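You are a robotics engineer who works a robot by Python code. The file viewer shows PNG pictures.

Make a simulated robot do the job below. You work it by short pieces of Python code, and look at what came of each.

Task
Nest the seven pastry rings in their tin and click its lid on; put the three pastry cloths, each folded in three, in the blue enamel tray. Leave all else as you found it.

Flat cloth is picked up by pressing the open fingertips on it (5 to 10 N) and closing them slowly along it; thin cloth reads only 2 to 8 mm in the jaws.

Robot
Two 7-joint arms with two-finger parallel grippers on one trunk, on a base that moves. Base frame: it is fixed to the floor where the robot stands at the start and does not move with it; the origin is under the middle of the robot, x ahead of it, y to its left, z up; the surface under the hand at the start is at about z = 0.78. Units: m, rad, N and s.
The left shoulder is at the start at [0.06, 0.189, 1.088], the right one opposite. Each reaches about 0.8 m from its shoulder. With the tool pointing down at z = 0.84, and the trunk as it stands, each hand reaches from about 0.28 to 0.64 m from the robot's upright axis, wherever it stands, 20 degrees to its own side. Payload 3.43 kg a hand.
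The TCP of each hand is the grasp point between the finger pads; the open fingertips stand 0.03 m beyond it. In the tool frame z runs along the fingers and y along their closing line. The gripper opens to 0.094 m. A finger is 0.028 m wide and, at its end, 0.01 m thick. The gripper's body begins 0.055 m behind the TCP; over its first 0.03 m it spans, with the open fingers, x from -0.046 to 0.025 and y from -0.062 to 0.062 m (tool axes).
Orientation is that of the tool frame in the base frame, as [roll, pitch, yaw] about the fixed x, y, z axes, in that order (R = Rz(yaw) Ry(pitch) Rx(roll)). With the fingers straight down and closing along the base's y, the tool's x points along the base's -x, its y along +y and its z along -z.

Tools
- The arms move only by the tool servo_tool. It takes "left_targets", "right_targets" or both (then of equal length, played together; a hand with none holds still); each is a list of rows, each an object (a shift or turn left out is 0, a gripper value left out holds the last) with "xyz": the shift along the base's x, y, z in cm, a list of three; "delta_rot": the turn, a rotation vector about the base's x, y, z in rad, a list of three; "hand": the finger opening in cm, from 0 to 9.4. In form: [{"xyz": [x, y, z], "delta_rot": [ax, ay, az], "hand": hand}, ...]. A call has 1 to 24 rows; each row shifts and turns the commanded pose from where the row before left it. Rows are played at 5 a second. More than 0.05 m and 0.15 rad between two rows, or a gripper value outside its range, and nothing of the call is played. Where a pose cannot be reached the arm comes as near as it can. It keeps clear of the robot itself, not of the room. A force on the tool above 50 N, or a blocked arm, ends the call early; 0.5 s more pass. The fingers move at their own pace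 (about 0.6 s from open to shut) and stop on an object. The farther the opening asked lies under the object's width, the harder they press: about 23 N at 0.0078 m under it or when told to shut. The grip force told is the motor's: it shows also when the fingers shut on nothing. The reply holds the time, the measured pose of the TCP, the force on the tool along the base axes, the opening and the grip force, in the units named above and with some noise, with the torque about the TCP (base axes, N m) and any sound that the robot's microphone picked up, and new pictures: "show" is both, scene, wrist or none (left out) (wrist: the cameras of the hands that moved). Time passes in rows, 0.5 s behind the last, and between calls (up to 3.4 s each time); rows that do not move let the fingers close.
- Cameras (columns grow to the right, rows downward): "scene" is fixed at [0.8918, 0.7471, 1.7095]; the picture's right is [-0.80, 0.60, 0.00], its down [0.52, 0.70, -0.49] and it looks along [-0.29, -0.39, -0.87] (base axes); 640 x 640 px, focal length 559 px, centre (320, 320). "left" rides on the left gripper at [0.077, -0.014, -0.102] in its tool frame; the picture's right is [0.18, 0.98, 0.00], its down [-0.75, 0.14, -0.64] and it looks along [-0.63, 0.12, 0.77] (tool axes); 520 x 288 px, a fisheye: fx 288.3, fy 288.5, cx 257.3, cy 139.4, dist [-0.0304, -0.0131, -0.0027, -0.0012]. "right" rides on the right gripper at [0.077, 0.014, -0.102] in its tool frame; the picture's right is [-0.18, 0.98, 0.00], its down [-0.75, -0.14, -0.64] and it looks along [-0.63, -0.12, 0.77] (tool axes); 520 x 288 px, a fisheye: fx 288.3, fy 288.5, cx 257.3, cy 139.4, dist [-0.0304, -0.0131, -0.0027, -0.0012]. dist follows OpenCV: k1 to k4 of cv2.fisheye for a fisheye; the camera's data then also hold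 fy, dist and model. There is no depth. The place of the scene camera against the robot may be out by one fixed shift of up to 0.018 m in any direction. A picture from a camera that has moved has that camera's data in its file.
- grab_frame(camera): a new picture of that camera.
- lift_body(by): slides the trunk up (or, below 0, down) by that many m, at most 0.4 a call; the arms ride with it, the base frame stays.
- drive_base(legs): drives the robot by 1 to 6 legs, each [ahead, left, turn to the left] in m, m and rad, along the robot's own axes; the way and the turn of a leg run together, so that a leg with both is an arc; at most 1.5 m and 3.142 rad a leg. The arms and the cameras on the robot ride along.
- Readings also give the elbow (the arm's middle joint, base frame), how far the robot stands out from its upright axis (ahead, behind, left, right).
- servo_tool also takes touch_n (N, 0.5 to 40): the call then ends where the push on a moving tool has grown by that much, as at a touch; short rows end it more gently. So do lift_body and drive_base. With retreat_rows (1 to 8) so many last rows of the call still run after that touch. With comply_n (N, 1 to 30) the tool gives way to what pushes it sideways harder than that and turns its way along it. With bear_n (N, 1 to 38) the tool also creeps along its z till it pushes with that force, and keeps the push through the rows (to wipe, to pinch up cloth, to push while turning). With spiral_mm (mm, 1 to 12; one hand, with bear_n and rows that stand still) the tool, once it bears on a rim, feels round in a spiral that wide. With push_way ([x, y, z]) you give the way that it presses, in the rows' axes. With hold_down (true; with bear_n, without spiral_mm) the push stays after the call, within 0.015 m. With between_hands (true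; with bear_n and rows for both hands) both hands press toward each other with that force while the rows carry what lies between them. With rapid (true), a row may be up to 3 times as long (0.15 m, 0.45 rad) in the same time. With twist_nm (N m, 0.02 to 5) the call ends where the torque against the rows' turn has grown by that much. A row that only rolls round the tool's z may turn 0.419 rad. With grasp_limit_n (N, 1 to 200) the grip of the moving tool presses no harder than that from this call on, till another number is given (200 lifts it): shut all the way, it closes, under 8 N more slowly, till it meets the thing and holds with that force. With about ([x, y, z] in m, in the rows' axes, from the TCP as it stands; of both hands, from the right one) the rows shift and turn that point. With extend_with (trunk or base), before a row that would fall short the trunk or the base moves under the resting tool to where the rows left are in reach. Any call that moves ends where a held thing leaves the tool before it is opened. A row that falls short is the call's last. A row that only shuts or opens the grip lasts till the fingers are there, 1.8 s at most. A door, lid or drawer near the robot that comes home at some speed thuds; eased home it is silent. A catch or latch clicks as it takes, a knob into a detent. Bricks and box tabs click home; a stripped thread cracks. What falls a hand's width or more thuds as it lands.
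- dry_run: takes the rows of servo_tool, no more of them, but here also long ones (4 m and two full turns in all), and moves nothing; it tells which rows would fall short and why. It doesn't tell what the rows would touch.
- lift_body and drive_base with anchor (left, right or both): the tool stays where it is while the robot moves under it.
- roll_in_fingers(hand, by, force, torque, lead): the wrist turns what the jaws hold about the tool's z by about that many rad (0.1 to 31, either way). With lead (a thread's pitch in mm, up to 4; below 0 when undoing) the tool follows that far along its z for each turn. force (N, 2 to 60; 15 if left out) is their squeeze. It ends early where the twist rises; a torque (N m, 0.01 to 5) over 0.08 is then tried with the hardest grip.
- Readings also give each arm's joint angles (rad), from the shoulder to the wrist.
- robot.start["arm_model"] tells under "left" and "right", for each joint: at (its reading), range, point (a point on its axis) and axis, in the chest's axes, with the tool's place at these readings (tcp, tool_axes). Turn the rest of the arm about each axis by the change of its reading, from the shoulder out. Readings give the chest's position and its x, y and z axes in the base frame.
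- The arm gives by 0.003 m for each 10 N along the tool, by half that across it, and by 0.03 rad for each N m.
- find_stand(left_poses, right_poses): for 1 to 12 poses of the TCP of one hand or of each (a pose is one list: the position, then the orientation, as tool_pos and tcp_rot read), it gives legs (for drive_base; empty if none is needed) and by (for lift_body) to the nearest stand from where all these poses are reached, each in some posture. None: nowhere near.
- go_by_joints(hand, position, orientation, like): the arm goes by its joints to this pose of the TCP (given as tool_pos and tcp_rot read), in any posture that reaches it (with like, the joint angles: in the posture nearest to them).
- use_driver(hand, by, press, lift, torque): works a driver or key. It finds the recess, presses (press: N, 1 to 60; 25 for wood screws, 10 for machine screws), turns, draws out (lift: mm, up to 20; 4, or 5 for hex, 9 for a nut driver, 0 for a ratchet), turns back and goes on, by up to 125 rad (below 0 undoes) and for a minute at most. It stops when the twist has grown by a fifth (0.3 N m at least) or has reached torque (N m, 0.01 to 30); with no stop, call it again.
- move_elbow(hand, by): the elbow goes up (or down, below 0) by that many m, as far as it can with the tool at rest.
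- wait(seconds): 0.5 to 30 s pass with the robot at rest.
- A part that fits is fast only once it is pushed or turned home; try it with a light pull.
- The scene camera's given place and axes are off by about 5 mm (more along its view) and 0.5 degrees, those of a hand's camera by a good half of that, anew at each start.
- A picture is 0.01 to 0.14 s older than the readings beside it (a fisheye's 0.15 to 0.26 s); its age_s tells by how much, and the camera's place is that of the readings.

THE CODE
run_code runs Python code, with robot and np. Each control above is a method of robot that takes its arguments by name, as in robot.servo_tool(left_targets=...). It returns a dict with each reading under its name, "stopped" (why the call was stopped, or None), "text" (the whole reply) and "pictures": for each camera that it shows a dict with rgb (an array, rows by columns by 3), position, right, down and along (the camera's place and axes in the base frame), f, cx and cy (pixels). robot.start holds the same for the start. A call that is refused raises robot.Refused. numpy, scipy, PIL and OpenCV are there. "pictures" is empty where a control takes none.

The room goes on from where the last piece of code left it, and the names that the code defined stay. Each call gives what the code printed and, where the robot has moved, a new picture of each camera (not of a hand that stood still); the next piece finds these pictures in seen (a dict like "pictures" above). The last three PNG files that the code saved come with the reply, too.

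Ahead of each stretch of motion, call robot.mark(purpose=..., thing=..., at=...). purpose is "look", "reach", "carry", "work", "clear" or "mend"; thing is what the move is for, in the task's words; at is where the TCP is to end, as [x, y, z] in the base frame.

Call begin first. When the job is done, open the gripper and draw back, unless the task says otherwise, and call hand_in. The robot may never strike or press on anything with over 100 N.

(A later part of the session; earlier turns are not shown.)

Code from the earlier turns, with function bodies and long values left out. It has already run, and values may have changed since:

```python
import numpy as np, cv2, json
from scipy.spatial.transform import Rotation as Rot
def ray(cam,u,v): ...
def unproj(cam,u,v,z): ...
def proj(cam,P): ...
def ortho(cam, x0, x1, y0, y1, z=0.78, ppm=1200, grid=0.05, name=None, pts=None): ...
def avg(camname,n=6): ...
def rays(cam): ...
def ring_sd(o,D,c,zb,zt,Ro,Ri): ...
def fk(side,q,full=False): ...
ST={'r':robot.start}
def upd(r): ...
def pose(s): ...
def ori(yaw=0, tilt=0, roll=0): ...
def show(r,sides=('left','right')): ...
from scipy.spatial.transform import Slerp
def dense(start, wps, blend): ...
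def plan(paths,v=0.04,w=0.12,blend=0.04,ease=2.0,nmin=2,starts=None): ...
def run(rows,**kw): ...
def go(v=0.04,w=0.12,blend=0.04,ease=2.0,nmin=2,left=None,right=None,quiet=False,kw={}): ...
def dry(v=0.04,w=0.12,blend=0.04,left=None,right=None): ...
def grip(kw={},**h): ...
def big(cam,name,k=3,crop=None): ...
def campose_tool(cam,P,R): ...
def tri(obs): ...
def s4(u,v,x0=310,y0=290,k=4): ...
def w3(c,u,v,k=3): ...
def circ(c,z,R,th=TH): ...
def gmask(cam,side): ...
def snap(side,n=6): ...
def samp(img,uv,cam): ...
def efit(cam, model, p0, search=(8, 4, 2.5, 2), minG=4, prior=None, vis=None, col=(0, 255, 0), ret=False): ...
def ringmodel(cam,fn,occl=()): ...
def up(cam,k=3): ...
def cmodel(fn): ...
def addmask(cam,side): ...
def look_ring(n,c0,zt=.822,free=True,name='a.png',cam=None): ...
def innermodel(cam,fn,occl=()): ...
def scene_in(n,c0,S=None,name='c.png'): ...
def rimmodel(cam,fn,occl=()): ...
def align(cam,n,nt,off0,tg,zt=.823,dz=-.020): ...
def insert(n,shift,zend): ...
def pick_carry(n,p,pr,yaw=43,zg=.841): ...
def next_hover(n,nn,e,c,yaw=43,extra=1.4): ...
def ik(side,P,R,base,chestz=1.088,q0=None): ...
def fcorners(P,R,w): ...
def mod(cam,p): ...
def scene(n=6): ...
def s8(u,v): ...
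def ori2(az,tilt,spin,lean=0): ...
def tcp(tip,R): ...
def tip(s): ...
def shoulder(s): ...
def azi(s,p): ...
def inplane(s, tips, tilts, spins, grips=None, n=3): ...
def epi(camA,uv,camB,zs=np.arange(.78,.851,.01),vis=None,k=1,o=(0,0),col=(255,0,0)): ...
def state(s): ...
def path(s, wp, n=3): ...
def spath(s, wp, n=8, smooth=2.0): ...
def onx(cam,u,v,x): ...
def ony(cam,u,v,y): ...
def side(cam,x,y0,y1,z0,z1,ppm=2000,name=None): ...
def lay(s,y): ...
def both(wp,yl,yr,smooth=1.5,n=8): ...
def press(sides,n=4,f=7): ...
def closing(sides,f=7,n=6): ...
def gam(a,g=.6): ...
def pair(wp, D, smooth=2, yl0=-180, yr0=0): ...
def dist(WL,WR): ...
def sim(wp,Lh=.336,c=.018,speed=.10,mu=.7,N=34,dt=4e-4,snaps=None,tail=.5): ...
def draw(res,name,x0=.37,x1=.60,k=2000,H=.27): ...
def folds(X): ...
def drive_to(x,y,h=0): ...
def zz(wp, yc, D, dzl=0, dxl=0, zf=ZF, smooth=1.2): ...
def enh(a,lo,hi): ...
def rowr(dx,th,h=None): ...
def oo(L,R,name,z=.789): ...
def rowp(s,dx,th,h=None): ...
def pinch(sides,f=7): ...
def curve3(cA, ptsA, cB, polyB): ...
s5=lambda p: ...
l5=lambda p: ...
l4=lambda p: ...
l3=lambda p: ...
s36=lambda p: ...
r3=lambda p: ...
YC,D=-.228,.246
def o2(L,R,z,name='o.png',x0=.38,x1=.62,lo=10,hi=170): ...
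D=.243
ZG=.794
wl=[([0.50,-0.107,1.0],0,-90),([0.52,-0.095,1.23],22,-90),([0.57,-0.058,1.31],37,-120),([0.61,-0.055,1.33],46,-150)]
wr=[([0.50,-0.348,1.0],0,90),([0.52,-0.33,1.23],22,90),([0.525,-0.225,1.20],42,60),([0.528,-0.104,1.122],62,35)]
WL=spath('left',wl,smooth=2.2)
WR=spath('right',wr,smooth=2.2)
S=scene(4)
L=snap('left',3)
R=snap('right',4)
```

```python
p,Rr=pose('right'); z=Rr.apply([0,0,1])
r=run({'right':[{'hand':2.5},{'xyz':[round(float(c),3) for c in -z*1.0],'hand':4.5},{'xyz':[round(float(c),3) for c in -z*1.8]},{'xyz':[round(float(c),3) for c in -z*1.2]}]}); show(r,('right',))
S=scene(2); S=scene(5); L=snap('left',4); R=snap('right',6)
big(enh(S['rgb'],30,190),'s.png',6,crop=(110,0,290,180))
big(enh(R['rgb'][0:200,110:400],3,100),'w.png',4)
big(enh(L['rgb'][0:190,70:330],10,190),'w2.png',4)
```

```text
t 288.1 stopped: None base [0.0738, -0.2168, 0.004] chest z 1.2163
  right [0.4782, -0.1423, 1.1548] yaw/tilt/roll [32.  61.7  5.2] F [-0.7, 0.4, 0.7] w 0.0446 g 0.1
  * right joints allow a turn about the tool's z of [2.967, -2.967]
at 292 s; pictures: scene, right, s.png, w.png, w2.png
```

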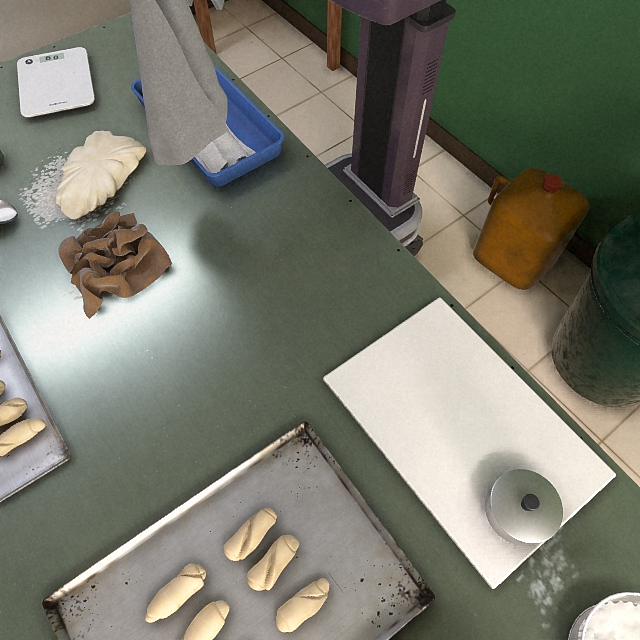

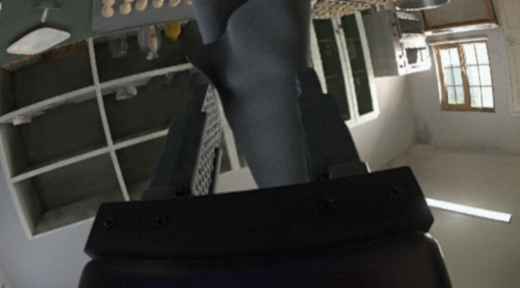

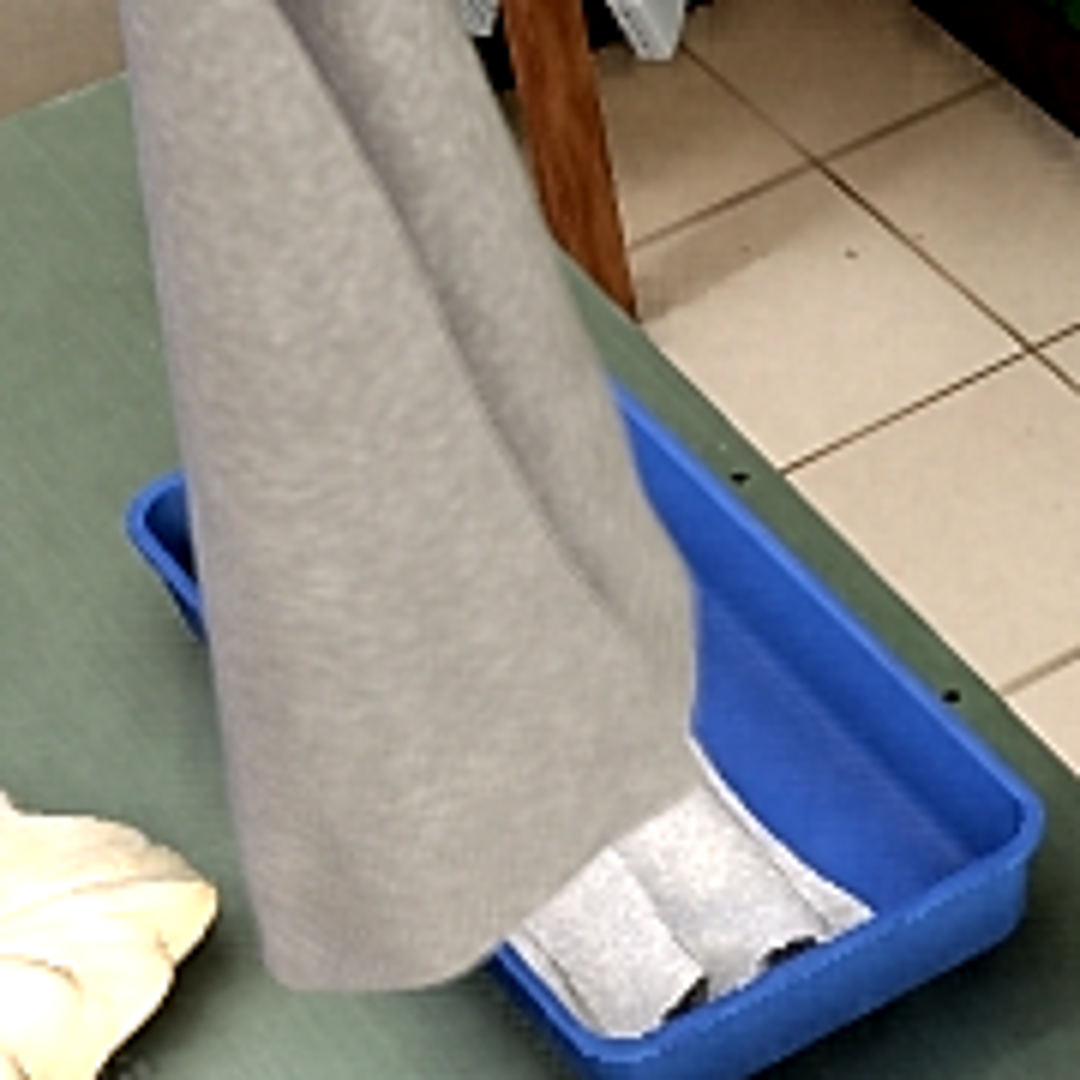

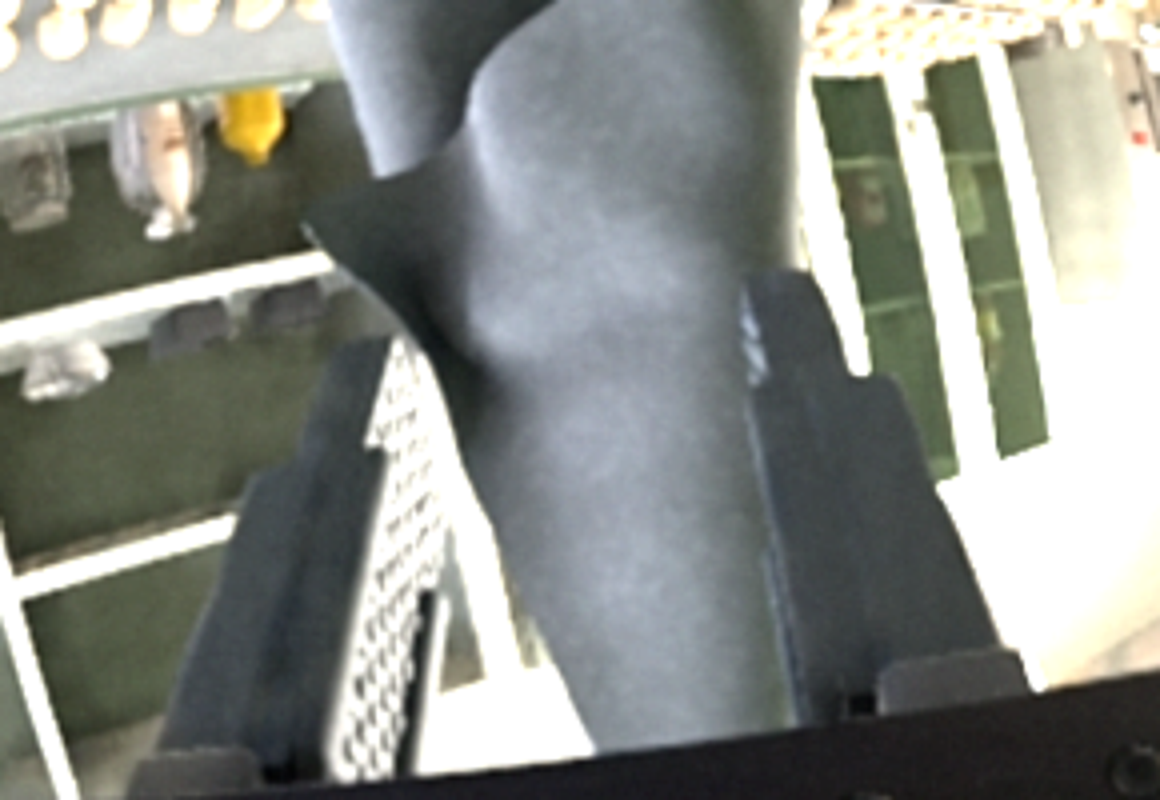

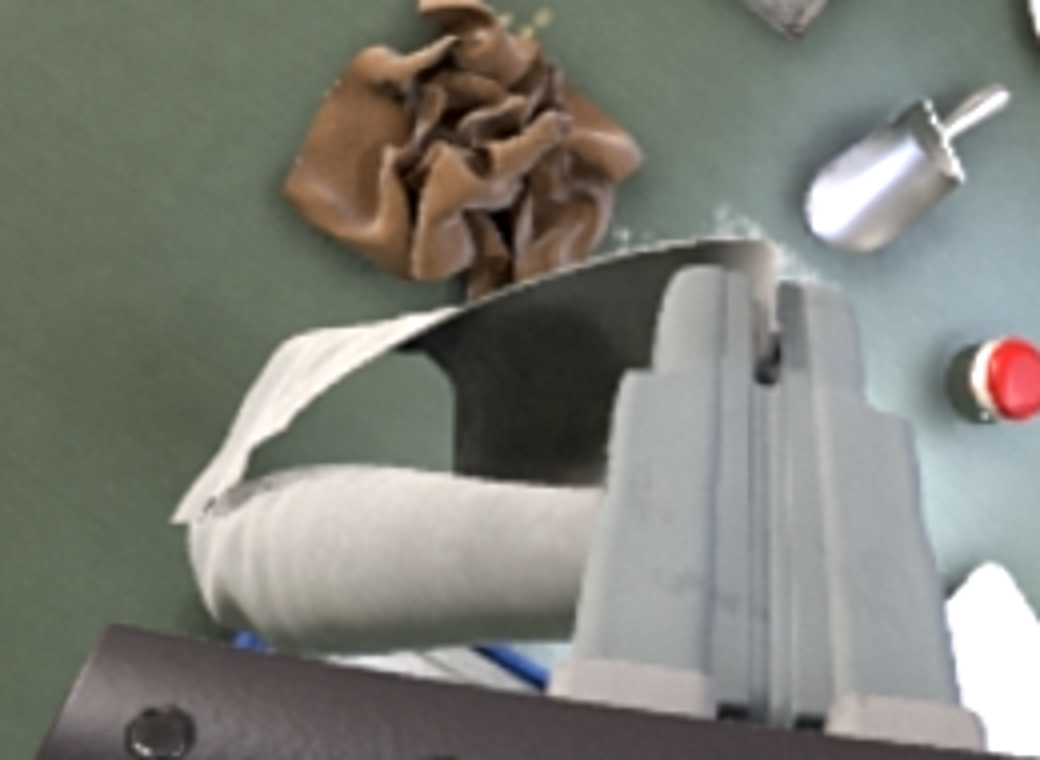

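```python
Ra=snap('right',8); big(enh(Ra['rgb'][0:200,150:290],3,80),'w.png',5.5)
r4=lambda p:(110+p[0]/4,p[1]/4)
o=np.array(Ra['position']); d=ray(Ra,*r4((303,222))); d=np.array(d[-1] if isinstance(d,tuple) else d); d=d/np.linalg.norm(d)
for s in np.arange(.15,.30,.015): P=o+s*d; print(round(s,3),P.round(3),round(np.linalg.norm(P-tip('left')),3))
print(o,tip('right'),tip('left'))
```

```text
0.15 [ 0.508 -0.157  1.113] 0.261
0.165 [ 0.522 -0.152  1.11 ] 0.256
0.18 [ 0.536 -0.148  1.108] 0.252
0.195 [ 0.55  -0.143  1.106] 0.248
0.21 [ 0.564 -0.138  1.104] 0.246
0.225 [ 0.578 -0.133  1.101] 0.244
0.24 [ 0.592 -0.129  1.099] 0.243
0.255 [ 0.606 -0.124  1.097] 0.243
0.27 [ 0.621 -0.119  1.095] 0.244
0.285 [ 0.635 -0.114  1.093] 0.246
[ 0.3676 -0.2046  1.135 ] [ 0.49907069 -0.12605547  1.14063915] [ 0.61027557 -0.05498759  1.33027886]
at 292 s; pictures: w.png
```

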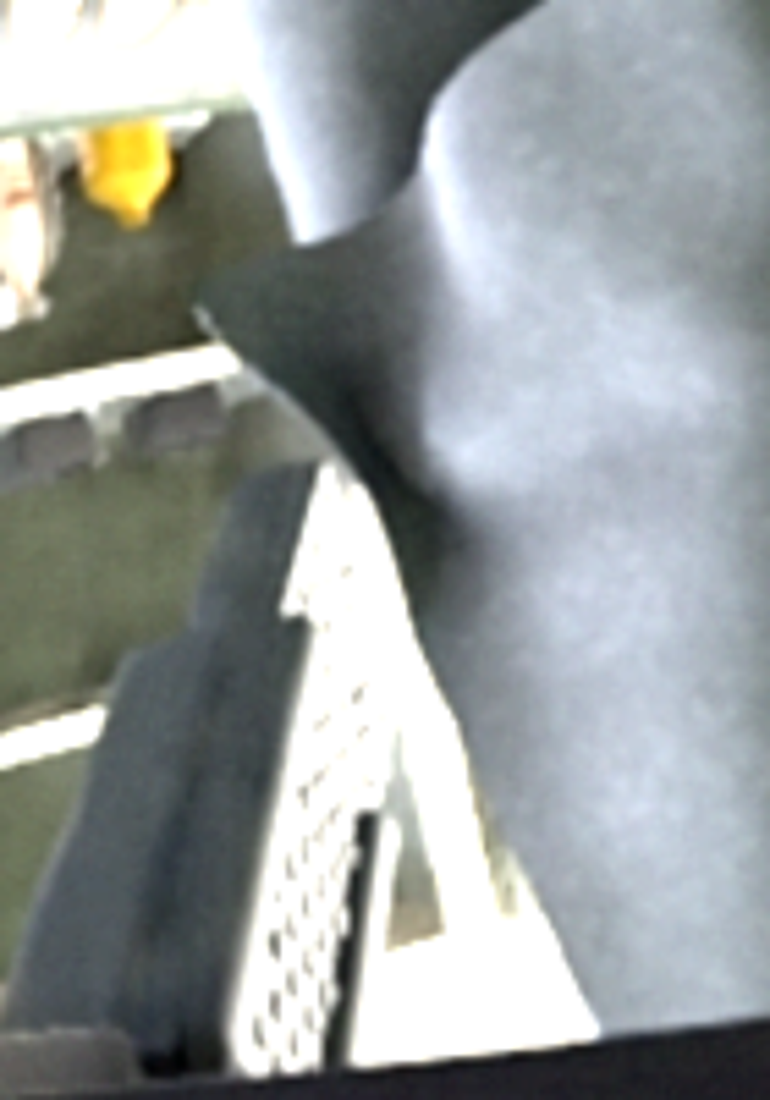

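```python
W=[]
for t_,az in (([0.484,-0.160,1.148],47),([0.498,-0.205,1.15],61),([0.533,-0.222,1.15],75)):
    Rg=ori(az,62); W.append((tcp(t_,Rg),Rg,4.5))
dry(right=W)
robot.mark(purpose='reach',thing='grey pastry cloth: its right corner, by the edge',at=[float(c) for c in W[-1][0].round(3)])
r=go(right=W,blend=.03,v=.025,w=.1,ease=2)
Rb=snap('right',8); big(enh(Rb['rgb'][0:200,110:400],3,130),'w.png',4)
S=scene(4); big(enh(S['rgb'],30,190),'s.png',5,crop=(90,0,290,180))
```

```text
N 8 every row is in reach
rows 9
t 295.0 stopped: None base [0.0738, -0.2168, 0.004] chest z 1.2079
  right [0.5267, -0.2476, 1.1638] yaw/tilt/roll [74.6 62.   0.3] F [-1.2, 0.0, 0.5] w 0.0446 g 0.0
  * right joints allow a turn about the tool's z of [2.269, -3.84]
at 295 s; pictures: scene, right, w.png, s.png
```

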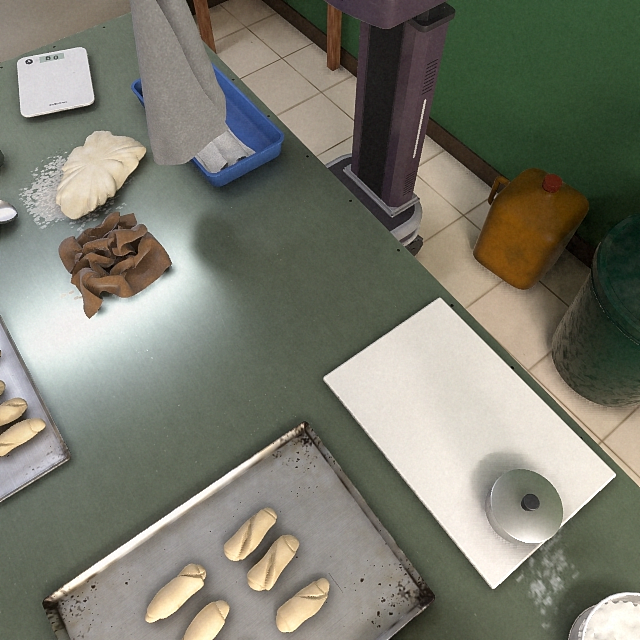

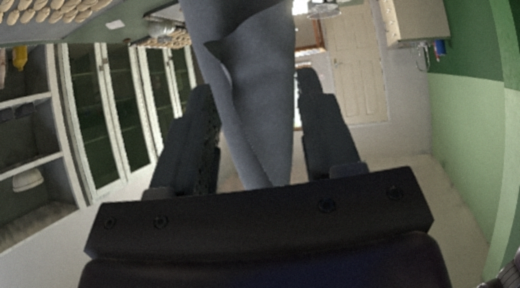

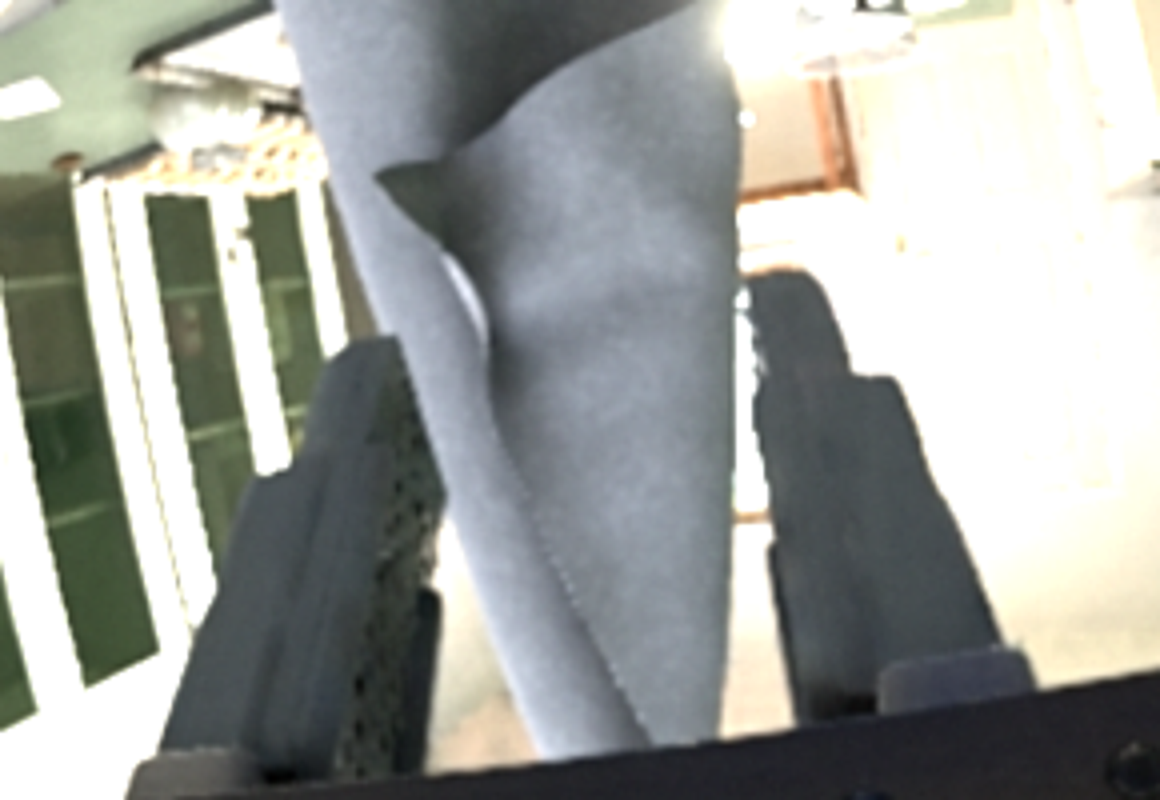

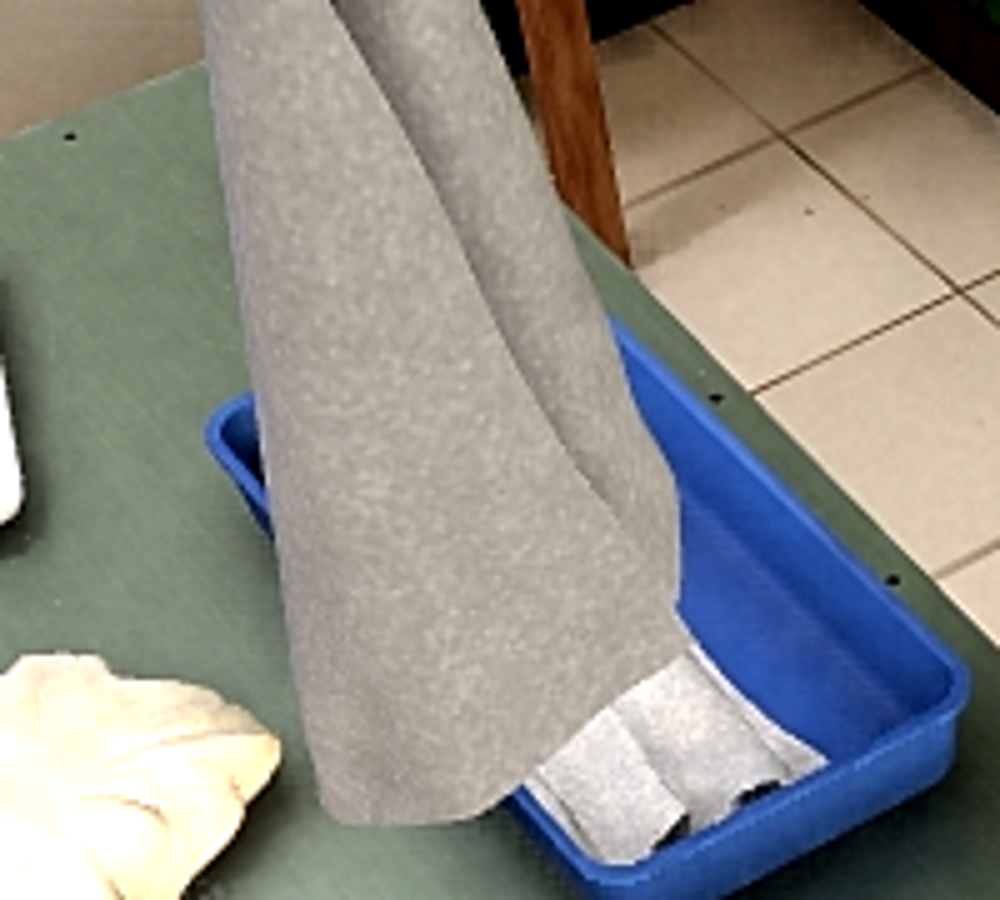

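```python
a55=lambda p:(150+p[0]/5.5,p[1]/5.5)
Ap=tri([(Ra,*a55((192,303))),(Rb,*r4((373,175)))]); print(Ap, tip('left'))
print('to D'); E1=curve3(Rb,[r4(p) for p in((392,196),(410,215),(443,252),(478,300),(490,380),(520,470),(575,600))],Ra,[a55(p) for p in((192,303),(235,350),(300,410),(370,495),(410,620),(460,720),(520,880),(598,1030))])
print('to C'); E2=curve3(Rb,[r4(p) for p in((400,163),(445,158),(490,128),(520,95),(600,45))],Ra,[a55(p) for p in((192,303),(215,275),(300,247),(370,215),(420,170),(428,110),(480,50),(545,0))])
```

```text
(array([ 0.61740106, -0.12075952,  1.09562633]), [0.9, 0.9]) [ 0.61060282 -0.05563542  1.33009895]
to D
[ 0.615 -0.117  1.102] [0.1, 0.1] t=0.77
[ 0.613 -0.114  1.108] [0.0, 0.0] t=1.27
[ 0.608 -0.109  1.118] [0.0, 0.0] t=2.08
[ 0.603 -0.104  1.131] [0.1, 0.1] t=2.88
[ 0.606 -0.1    1.152] [0.1, 0.1] t=3.87
[ 0.604 -0.095  1.176] [0.0, 0.0] t=5.14
[ 0.597 -0.091  1.213] [0.2, 0.2] t=6.44
to C
[ 0.608 -0.124  1.096] [0.0, 0.0] t=0.04
[ 0.594 -0.129  1.099] [0.0, 0.0] t=0.00
[ 0.597 -0.093  1.087] [0.0, 0.0] t=3.20
[ 0.59  -0.087  1.079] [0.1, 0.1] t=4.43
[ 0.566 -0.087  1.071] [0.0, 0.0] t=6.05
at 295 s; pictures: none, as the robot has not moved
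```

```python
def frame(e1,az):
    e1=np.array(e1,float); e1/=np.linalg.norm(e1); h=np.array([np.cos(np.radians(az)),np.sin(np.radians(az)),0]); z=h-np.array([0,0,1])*(h@e1)/e1[2]; z/=np.linalg.norm(z); x=-e1; y=np.cross(z,x)
    return Rot.from_matrix(np.stack([x,y,z],1)),e1,y,z
Rg,e1,y,z=frame([-.32,.42,.85],112); print(y,z)
P=Ap[0]+.016*e1
Rm=Slerp([0,1],Rot.concatenate([pose('right')[1],Rg]))(.7)
W=[(tcp([0.612,-0.185,1.152],Rm),Rm,3.4),(tcp(P-.028*z,Rg),Rg,3.0)]
dry(right=W+[(tcp(P+.022*z,Rg),Rg,3.0)])
robot.mark(purpose='reach',thing='grey pastry cloth: its right corner, by the edge',at=[float(c) for c in tcp(P+.02*z,Rg).round(3)])
r=go(right=W,blend=.03,v=.022,w=.09,ease=2); print(r['right_joint angles'],tip('left'))
Rc=snap('right',8); big(enh(Rc['rgb'][0:200,110:400],3,150),'w.png',4)
```

```text
[-0.89133223 -0.43732571 -0.11947002] [-0.32134064  0.79534599 -0.51396979]
N 10 every row is in reach
rows 11
t 298.0 stopped: None base [0.0738, -0.2168, 0.004] chest z 1.2079
  right [0.6305, -0.1594, 1.1392] yaw/tilt/roll [127.7  58.4 -13.4] F [-1.1, 0.0, 1.0] w 0.0316 g 0.1
  * right joints allow a turn about the tool's z of [1.92, -4.014]
[-0.148, 1.216, -0.155, 0.88, -2.152, -1.574, 0.991] [ 0.61031307 -0.05536112  1.33031056]
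at 298 s; pictures: scene, right, w.png
```

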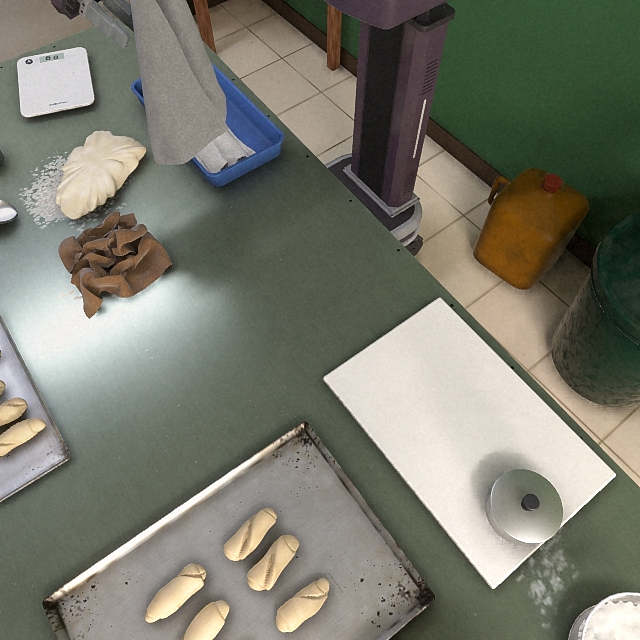

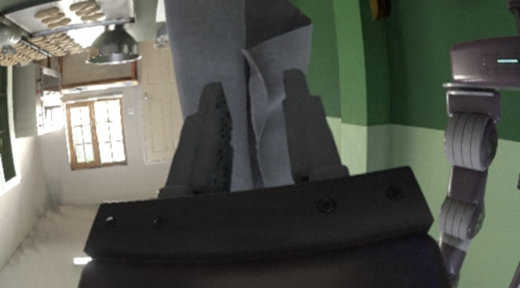

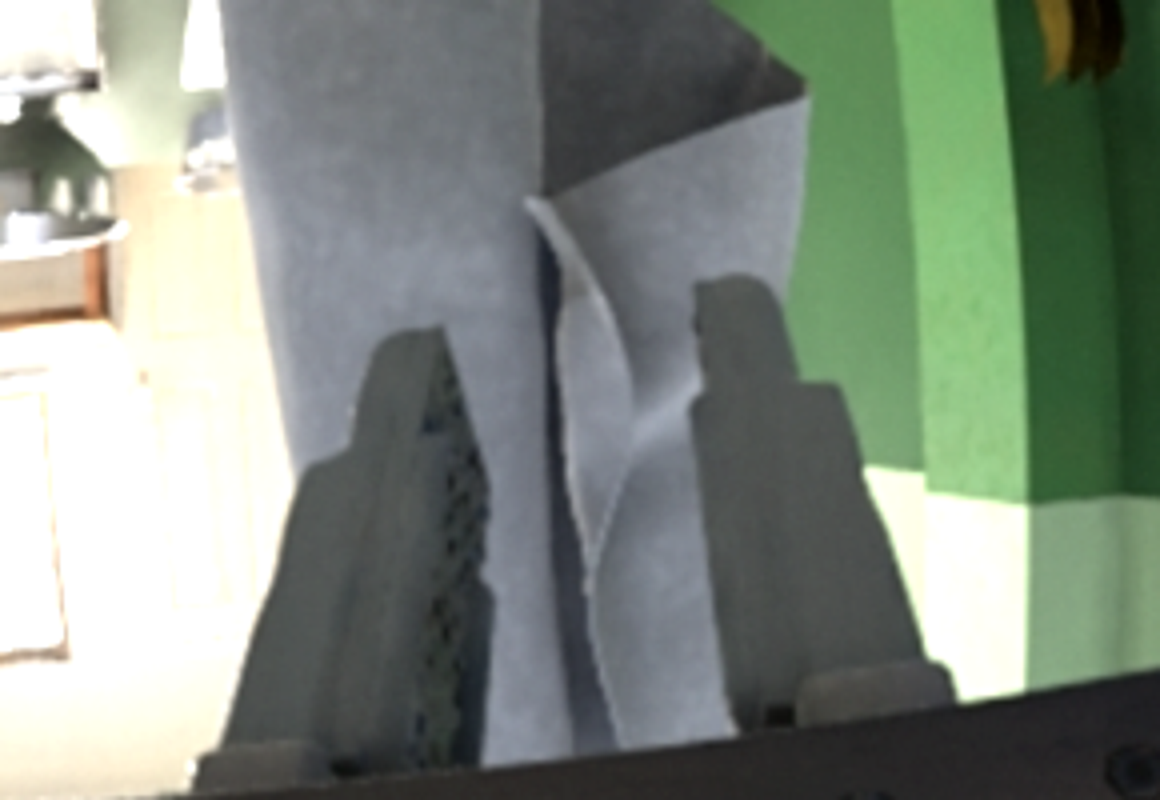

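```python
Rc=snap('right',8)
Ap=tri([(Ra,*a55((192,303))),(Rb,*r4((373,175))),(Rc,*r4((527,200)))]); print(Ap)
Ap2=tri([(Rb,*r4((373,175))),(Rc,*r4((527,200)))]); print(Ap2)
E1=curve3(Rc,[r4(p) for p in((560,240),(595,290),(625,360),(632,440),(610,510),(592,600))],Rb,[r4(p) for p in((373,175),(410,215),(443,252),(480,300),(490,380),(520,470),(575,600))])
p,Rr=pose('right'); tt=tip('right')
print('tool frame from the tip'); print(Rr.inv().apply(Ap2[0]-tt).round(4)); print(Rr.inv().apply(E1-tt).round(4))
big(enh(Rc['rgb'][0:200,110:400],3,150),'w.png',4)
print(ST['r']['text'][:700])
```

```text
(array([ 0.62095602, -0.11805302,  1.09569128]), [2.2, 1.7, 2.0])
(array([ 0.6210973 , -0.11423114,  1.09594653]), [0.6, 0.6])
[ 0.616 -0.114  1.103] [0.0, 0.0] t=0.60
[ 0.611 -0.114  1.111] [0.0, 0.0] t=1.27
[ 0.605 -0.111  1.121] [0.0, 0.0] t=2.23
[ 0.602 -0.106  1.134] [0.0, 0.0] t=3.14
[ 0.605 -0.101  1.146] [0.1, 0.1] t=3.71
[ 0.606 -0.095  1.162] [0.1, 0.1] t=4.43
tool frame from the tip
[ 0.0151 -0.0062  0.0311]
[[ 0.0076 -0.0027  0.0294]
 [-0.0007  0.0012  0.0271]
 [-0.013   0.0037  0.0256]
 [-0.0273  0.0024  0.0245]
 [-0.0381 -0.0032  0.0211]
 [-0.0542 -0.0093  0.0172]]
clock: 298.0
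left_tool_pos: [0.5889, -0.0544, 1.3513]
left_tcp_rot: [2.636, -0.644, 0.7]
left_ft_force: [0.2, -0.2, -0.1]
left_torque: [-0.01, 0.05, 0.04]
left_width: 0.0019
left_grasp_force: 22.8
left_joint angles: [-0.061, -0.012, 0.042, 1.775, -0.024, 0.539, -2.538]
left_elbow: [0.1689, -0.0321, 1.5248]
right_tool_pos: [0.6305, -0.1594, 1.1392]
right_tcp_rot: [-2.908, 1.019, -0.913]
right_ft_force: [-1.1, 0.0, 1.0]
right_torque: [-0.11, -0.12, -0.1]
right_width: 0.0316
right_grasp_force: 0.1
right_joint angles: [-0.148, 1.216, -0.155, 0.88, -2.152, -1.574, 0.991]
right_elbow: [0.4329, -0.362, 1.311]
right joints allow a turn about the tool's z of: [1.92, -4.014]
trunk travel left (down, u
at 298 s; pictures: w.png
```

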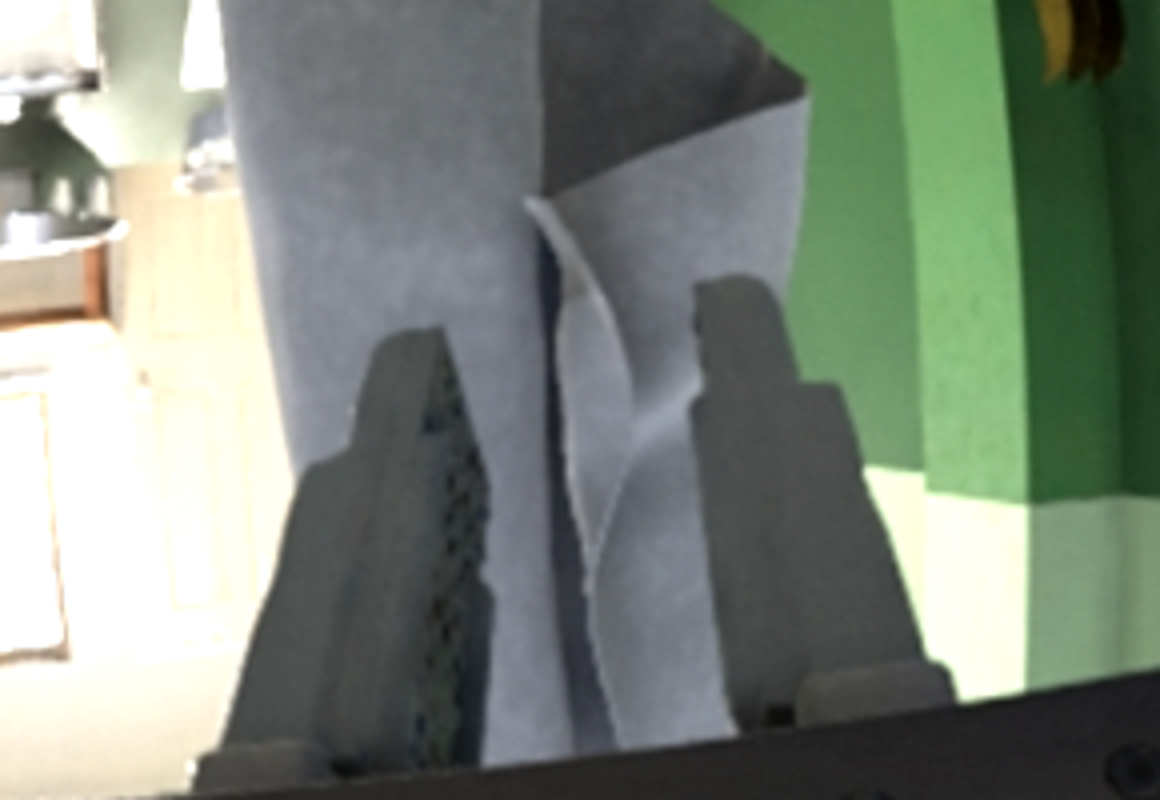

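```python
p,Rr=pose('right')
r=go(right=[(p+Rr.apply([0.001,0.0,.050]),Rr,2.6)],v=.012,ease=1.5)
Rd=snap('right',5); big(enh(Rd['rgb'][0:200,110:400],3,150),'w.png',4)
```

```text
rows 6
t 300.2 stopped: None base [0.0738, -0.2168, 0.004] chest z 1.2082
  right [0.6151, -0.1205, 1.1126] yaw/tilt/roll [127.1  58.4 -12.8] F [-0.7, -0.5, 0.5] w 0.0257 g 0.1
  * right joints allow a turn about the tool's z of [1.92, -4.014]
at 301 s; pictures: scene, right, w.png
```

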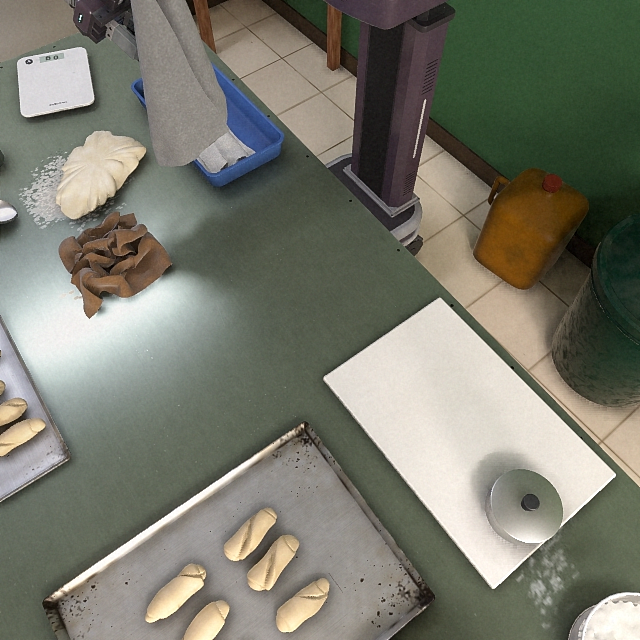

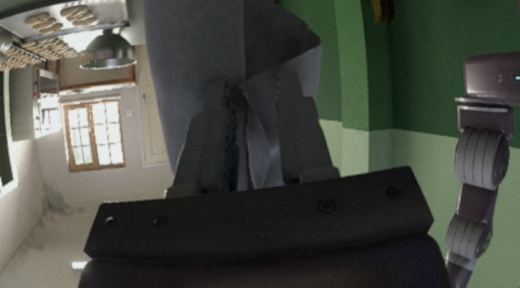

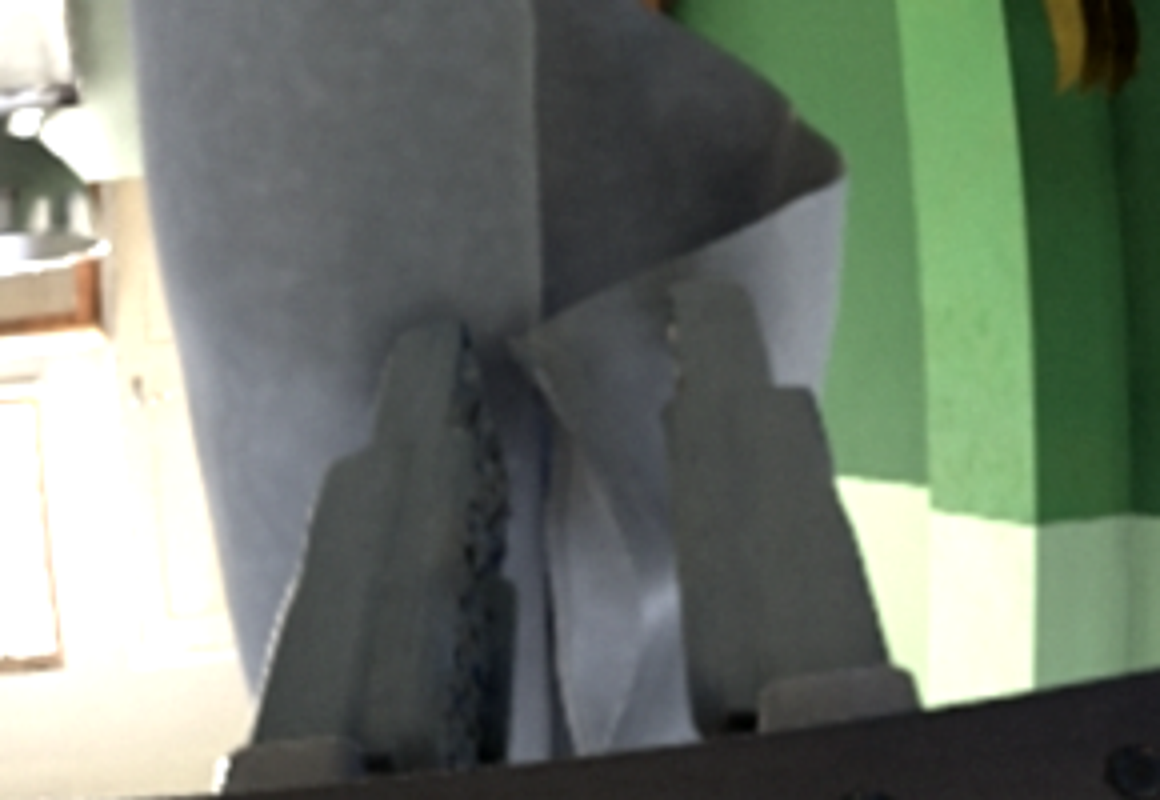

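```python
p,Rr=pose('right'); dv=Rr.apply([0,-.002,.004])*100
r=run({'right':[{'xyz':[round(float(c)/2,3) for c in dv],'hand':1.8},{'xyz':[round(float(c)/2,3) for c in dv],'hand':1.2},{}]}); show(r,('right',))
Rd=snap('right',2); Rd=snap('right',6); big(enh(Rd['rgb'][20:170,170:340],10,110),'w.png',6.5)
S=scene(5); big(enh(S['rgb'],10,170),'s.png',7,crop=(70,0,200,110))
```

```text
t 302.1 stopped: None base [0.0738, -0.2168, 0.004] chest z 1.2082
  right [0.6153, -0.1166, 1.1111] yaw/tilt/roll [127.7  58.6 -13.4] F [-1.0, 0.0, 0.8] w 0.0115 g 0.1
  * right joints allow a turn about the tool's z of [1.92, -4.014]
at 302 s; pictures: scene, right, w.png, s.png
```

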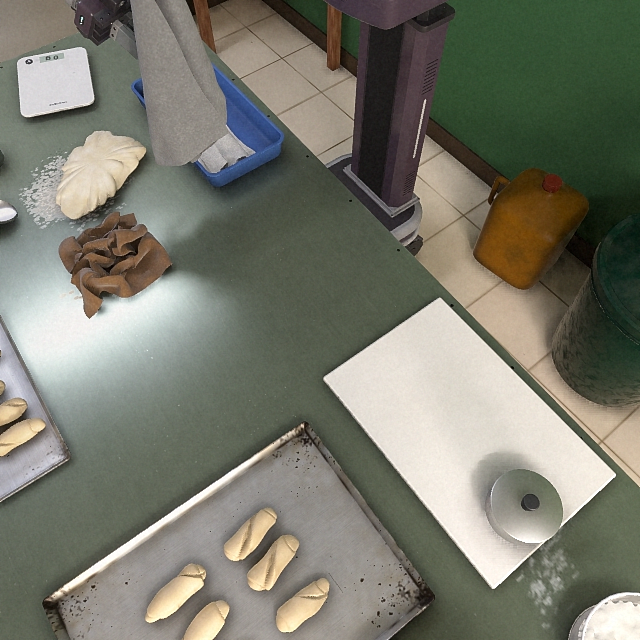

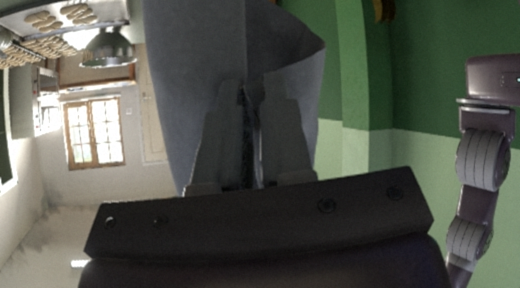

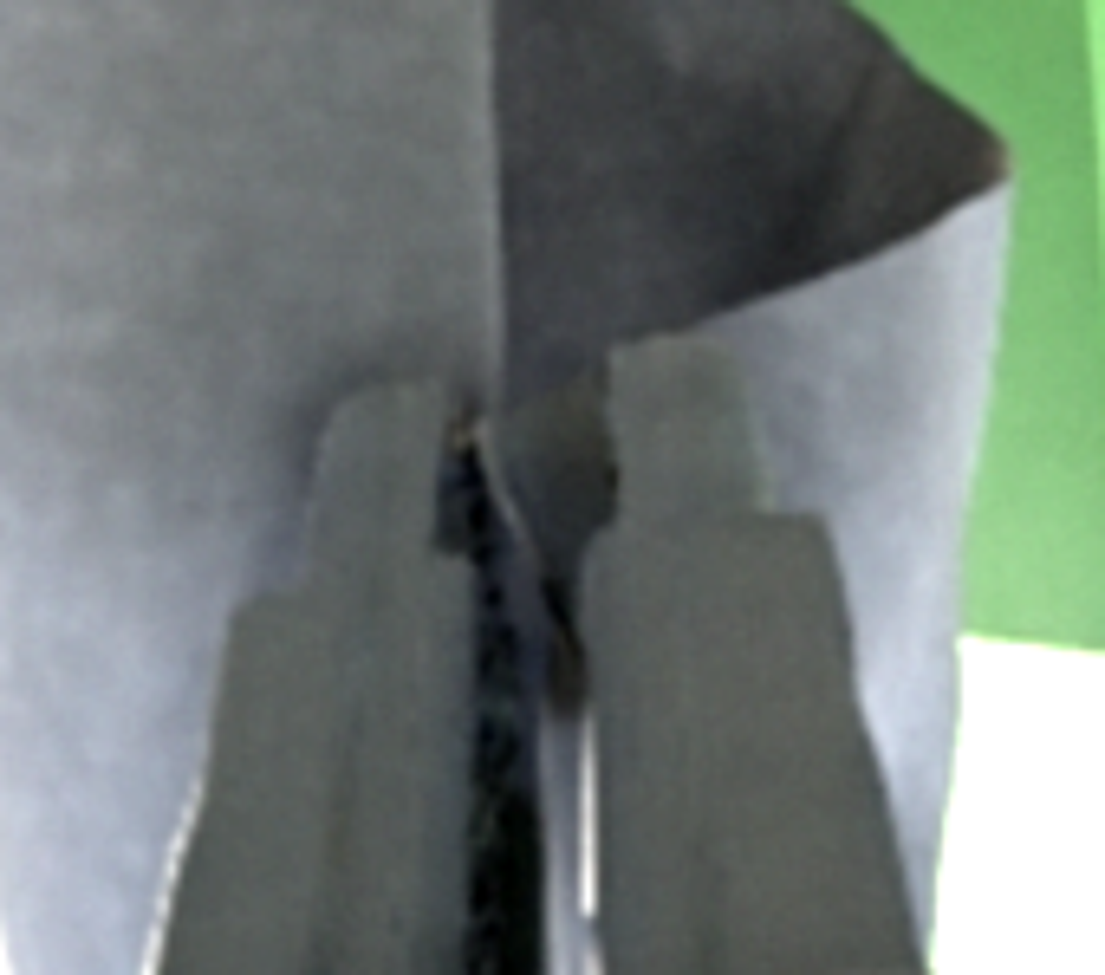

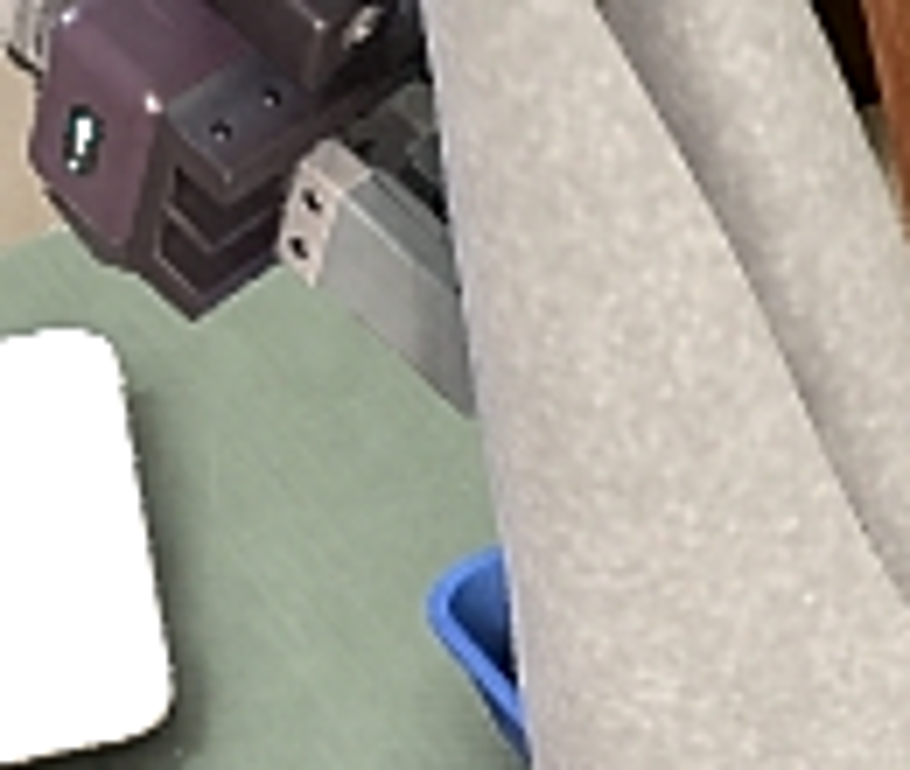

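```python
p,Rr=pose('right'); dv=Rr.apply([0,.004,.001])*100
robot.mark(purpose='work',thing='grey pastry cloth: grip its right corner',at=[float(c) for c in (p+dv/100).round(3)])
r=run({'right':[{'xyz':[round(float(c),3) for c in dv],'hand':0},{},{}]},grasp_limit_n=200); show(r,('right',))
Rd=snap('right',5); big(enh(Rd['rgb'][20:170,170:340],10,110),'w.png',6.5)
print(state('left'),state('right'),r['right_joint angles'])
```

```text
t 303.3 stopped: None base [0.0738, -0.2168, 0.004] chest z 1.2082
  right [0.6118, -0.1178, 1.1103] yaw/tilt/roll [127.8  58.2 -13.5] F [-0.6, -0.2, 0.8] w 0.0019 g 22.9
  * left_mean force [0.23, -0.04, 0.2]
  * right_mean force [-0.7, -0.18, 0.7]
  * right joints allow a turn about the tool's z of [1.92, -4.014]
(array([ 0.61080282, -0.05513542,  1.32999895]), np.float64(45.569140809514124), np.float64(-146.8785698423802), np.float64(-2.991204784820324)) (array([ 0.60213411, -0.09391613,  1.09493344]), np.float64(18.9252026314803), np.float64(69.24365151085108), np.float64(33.83273700196648)) [-0.227, 1.176, -0.098, 0.983, -2.117, -1.447, 0.925]
at 305 s; pictures: scene, right, w.png
```

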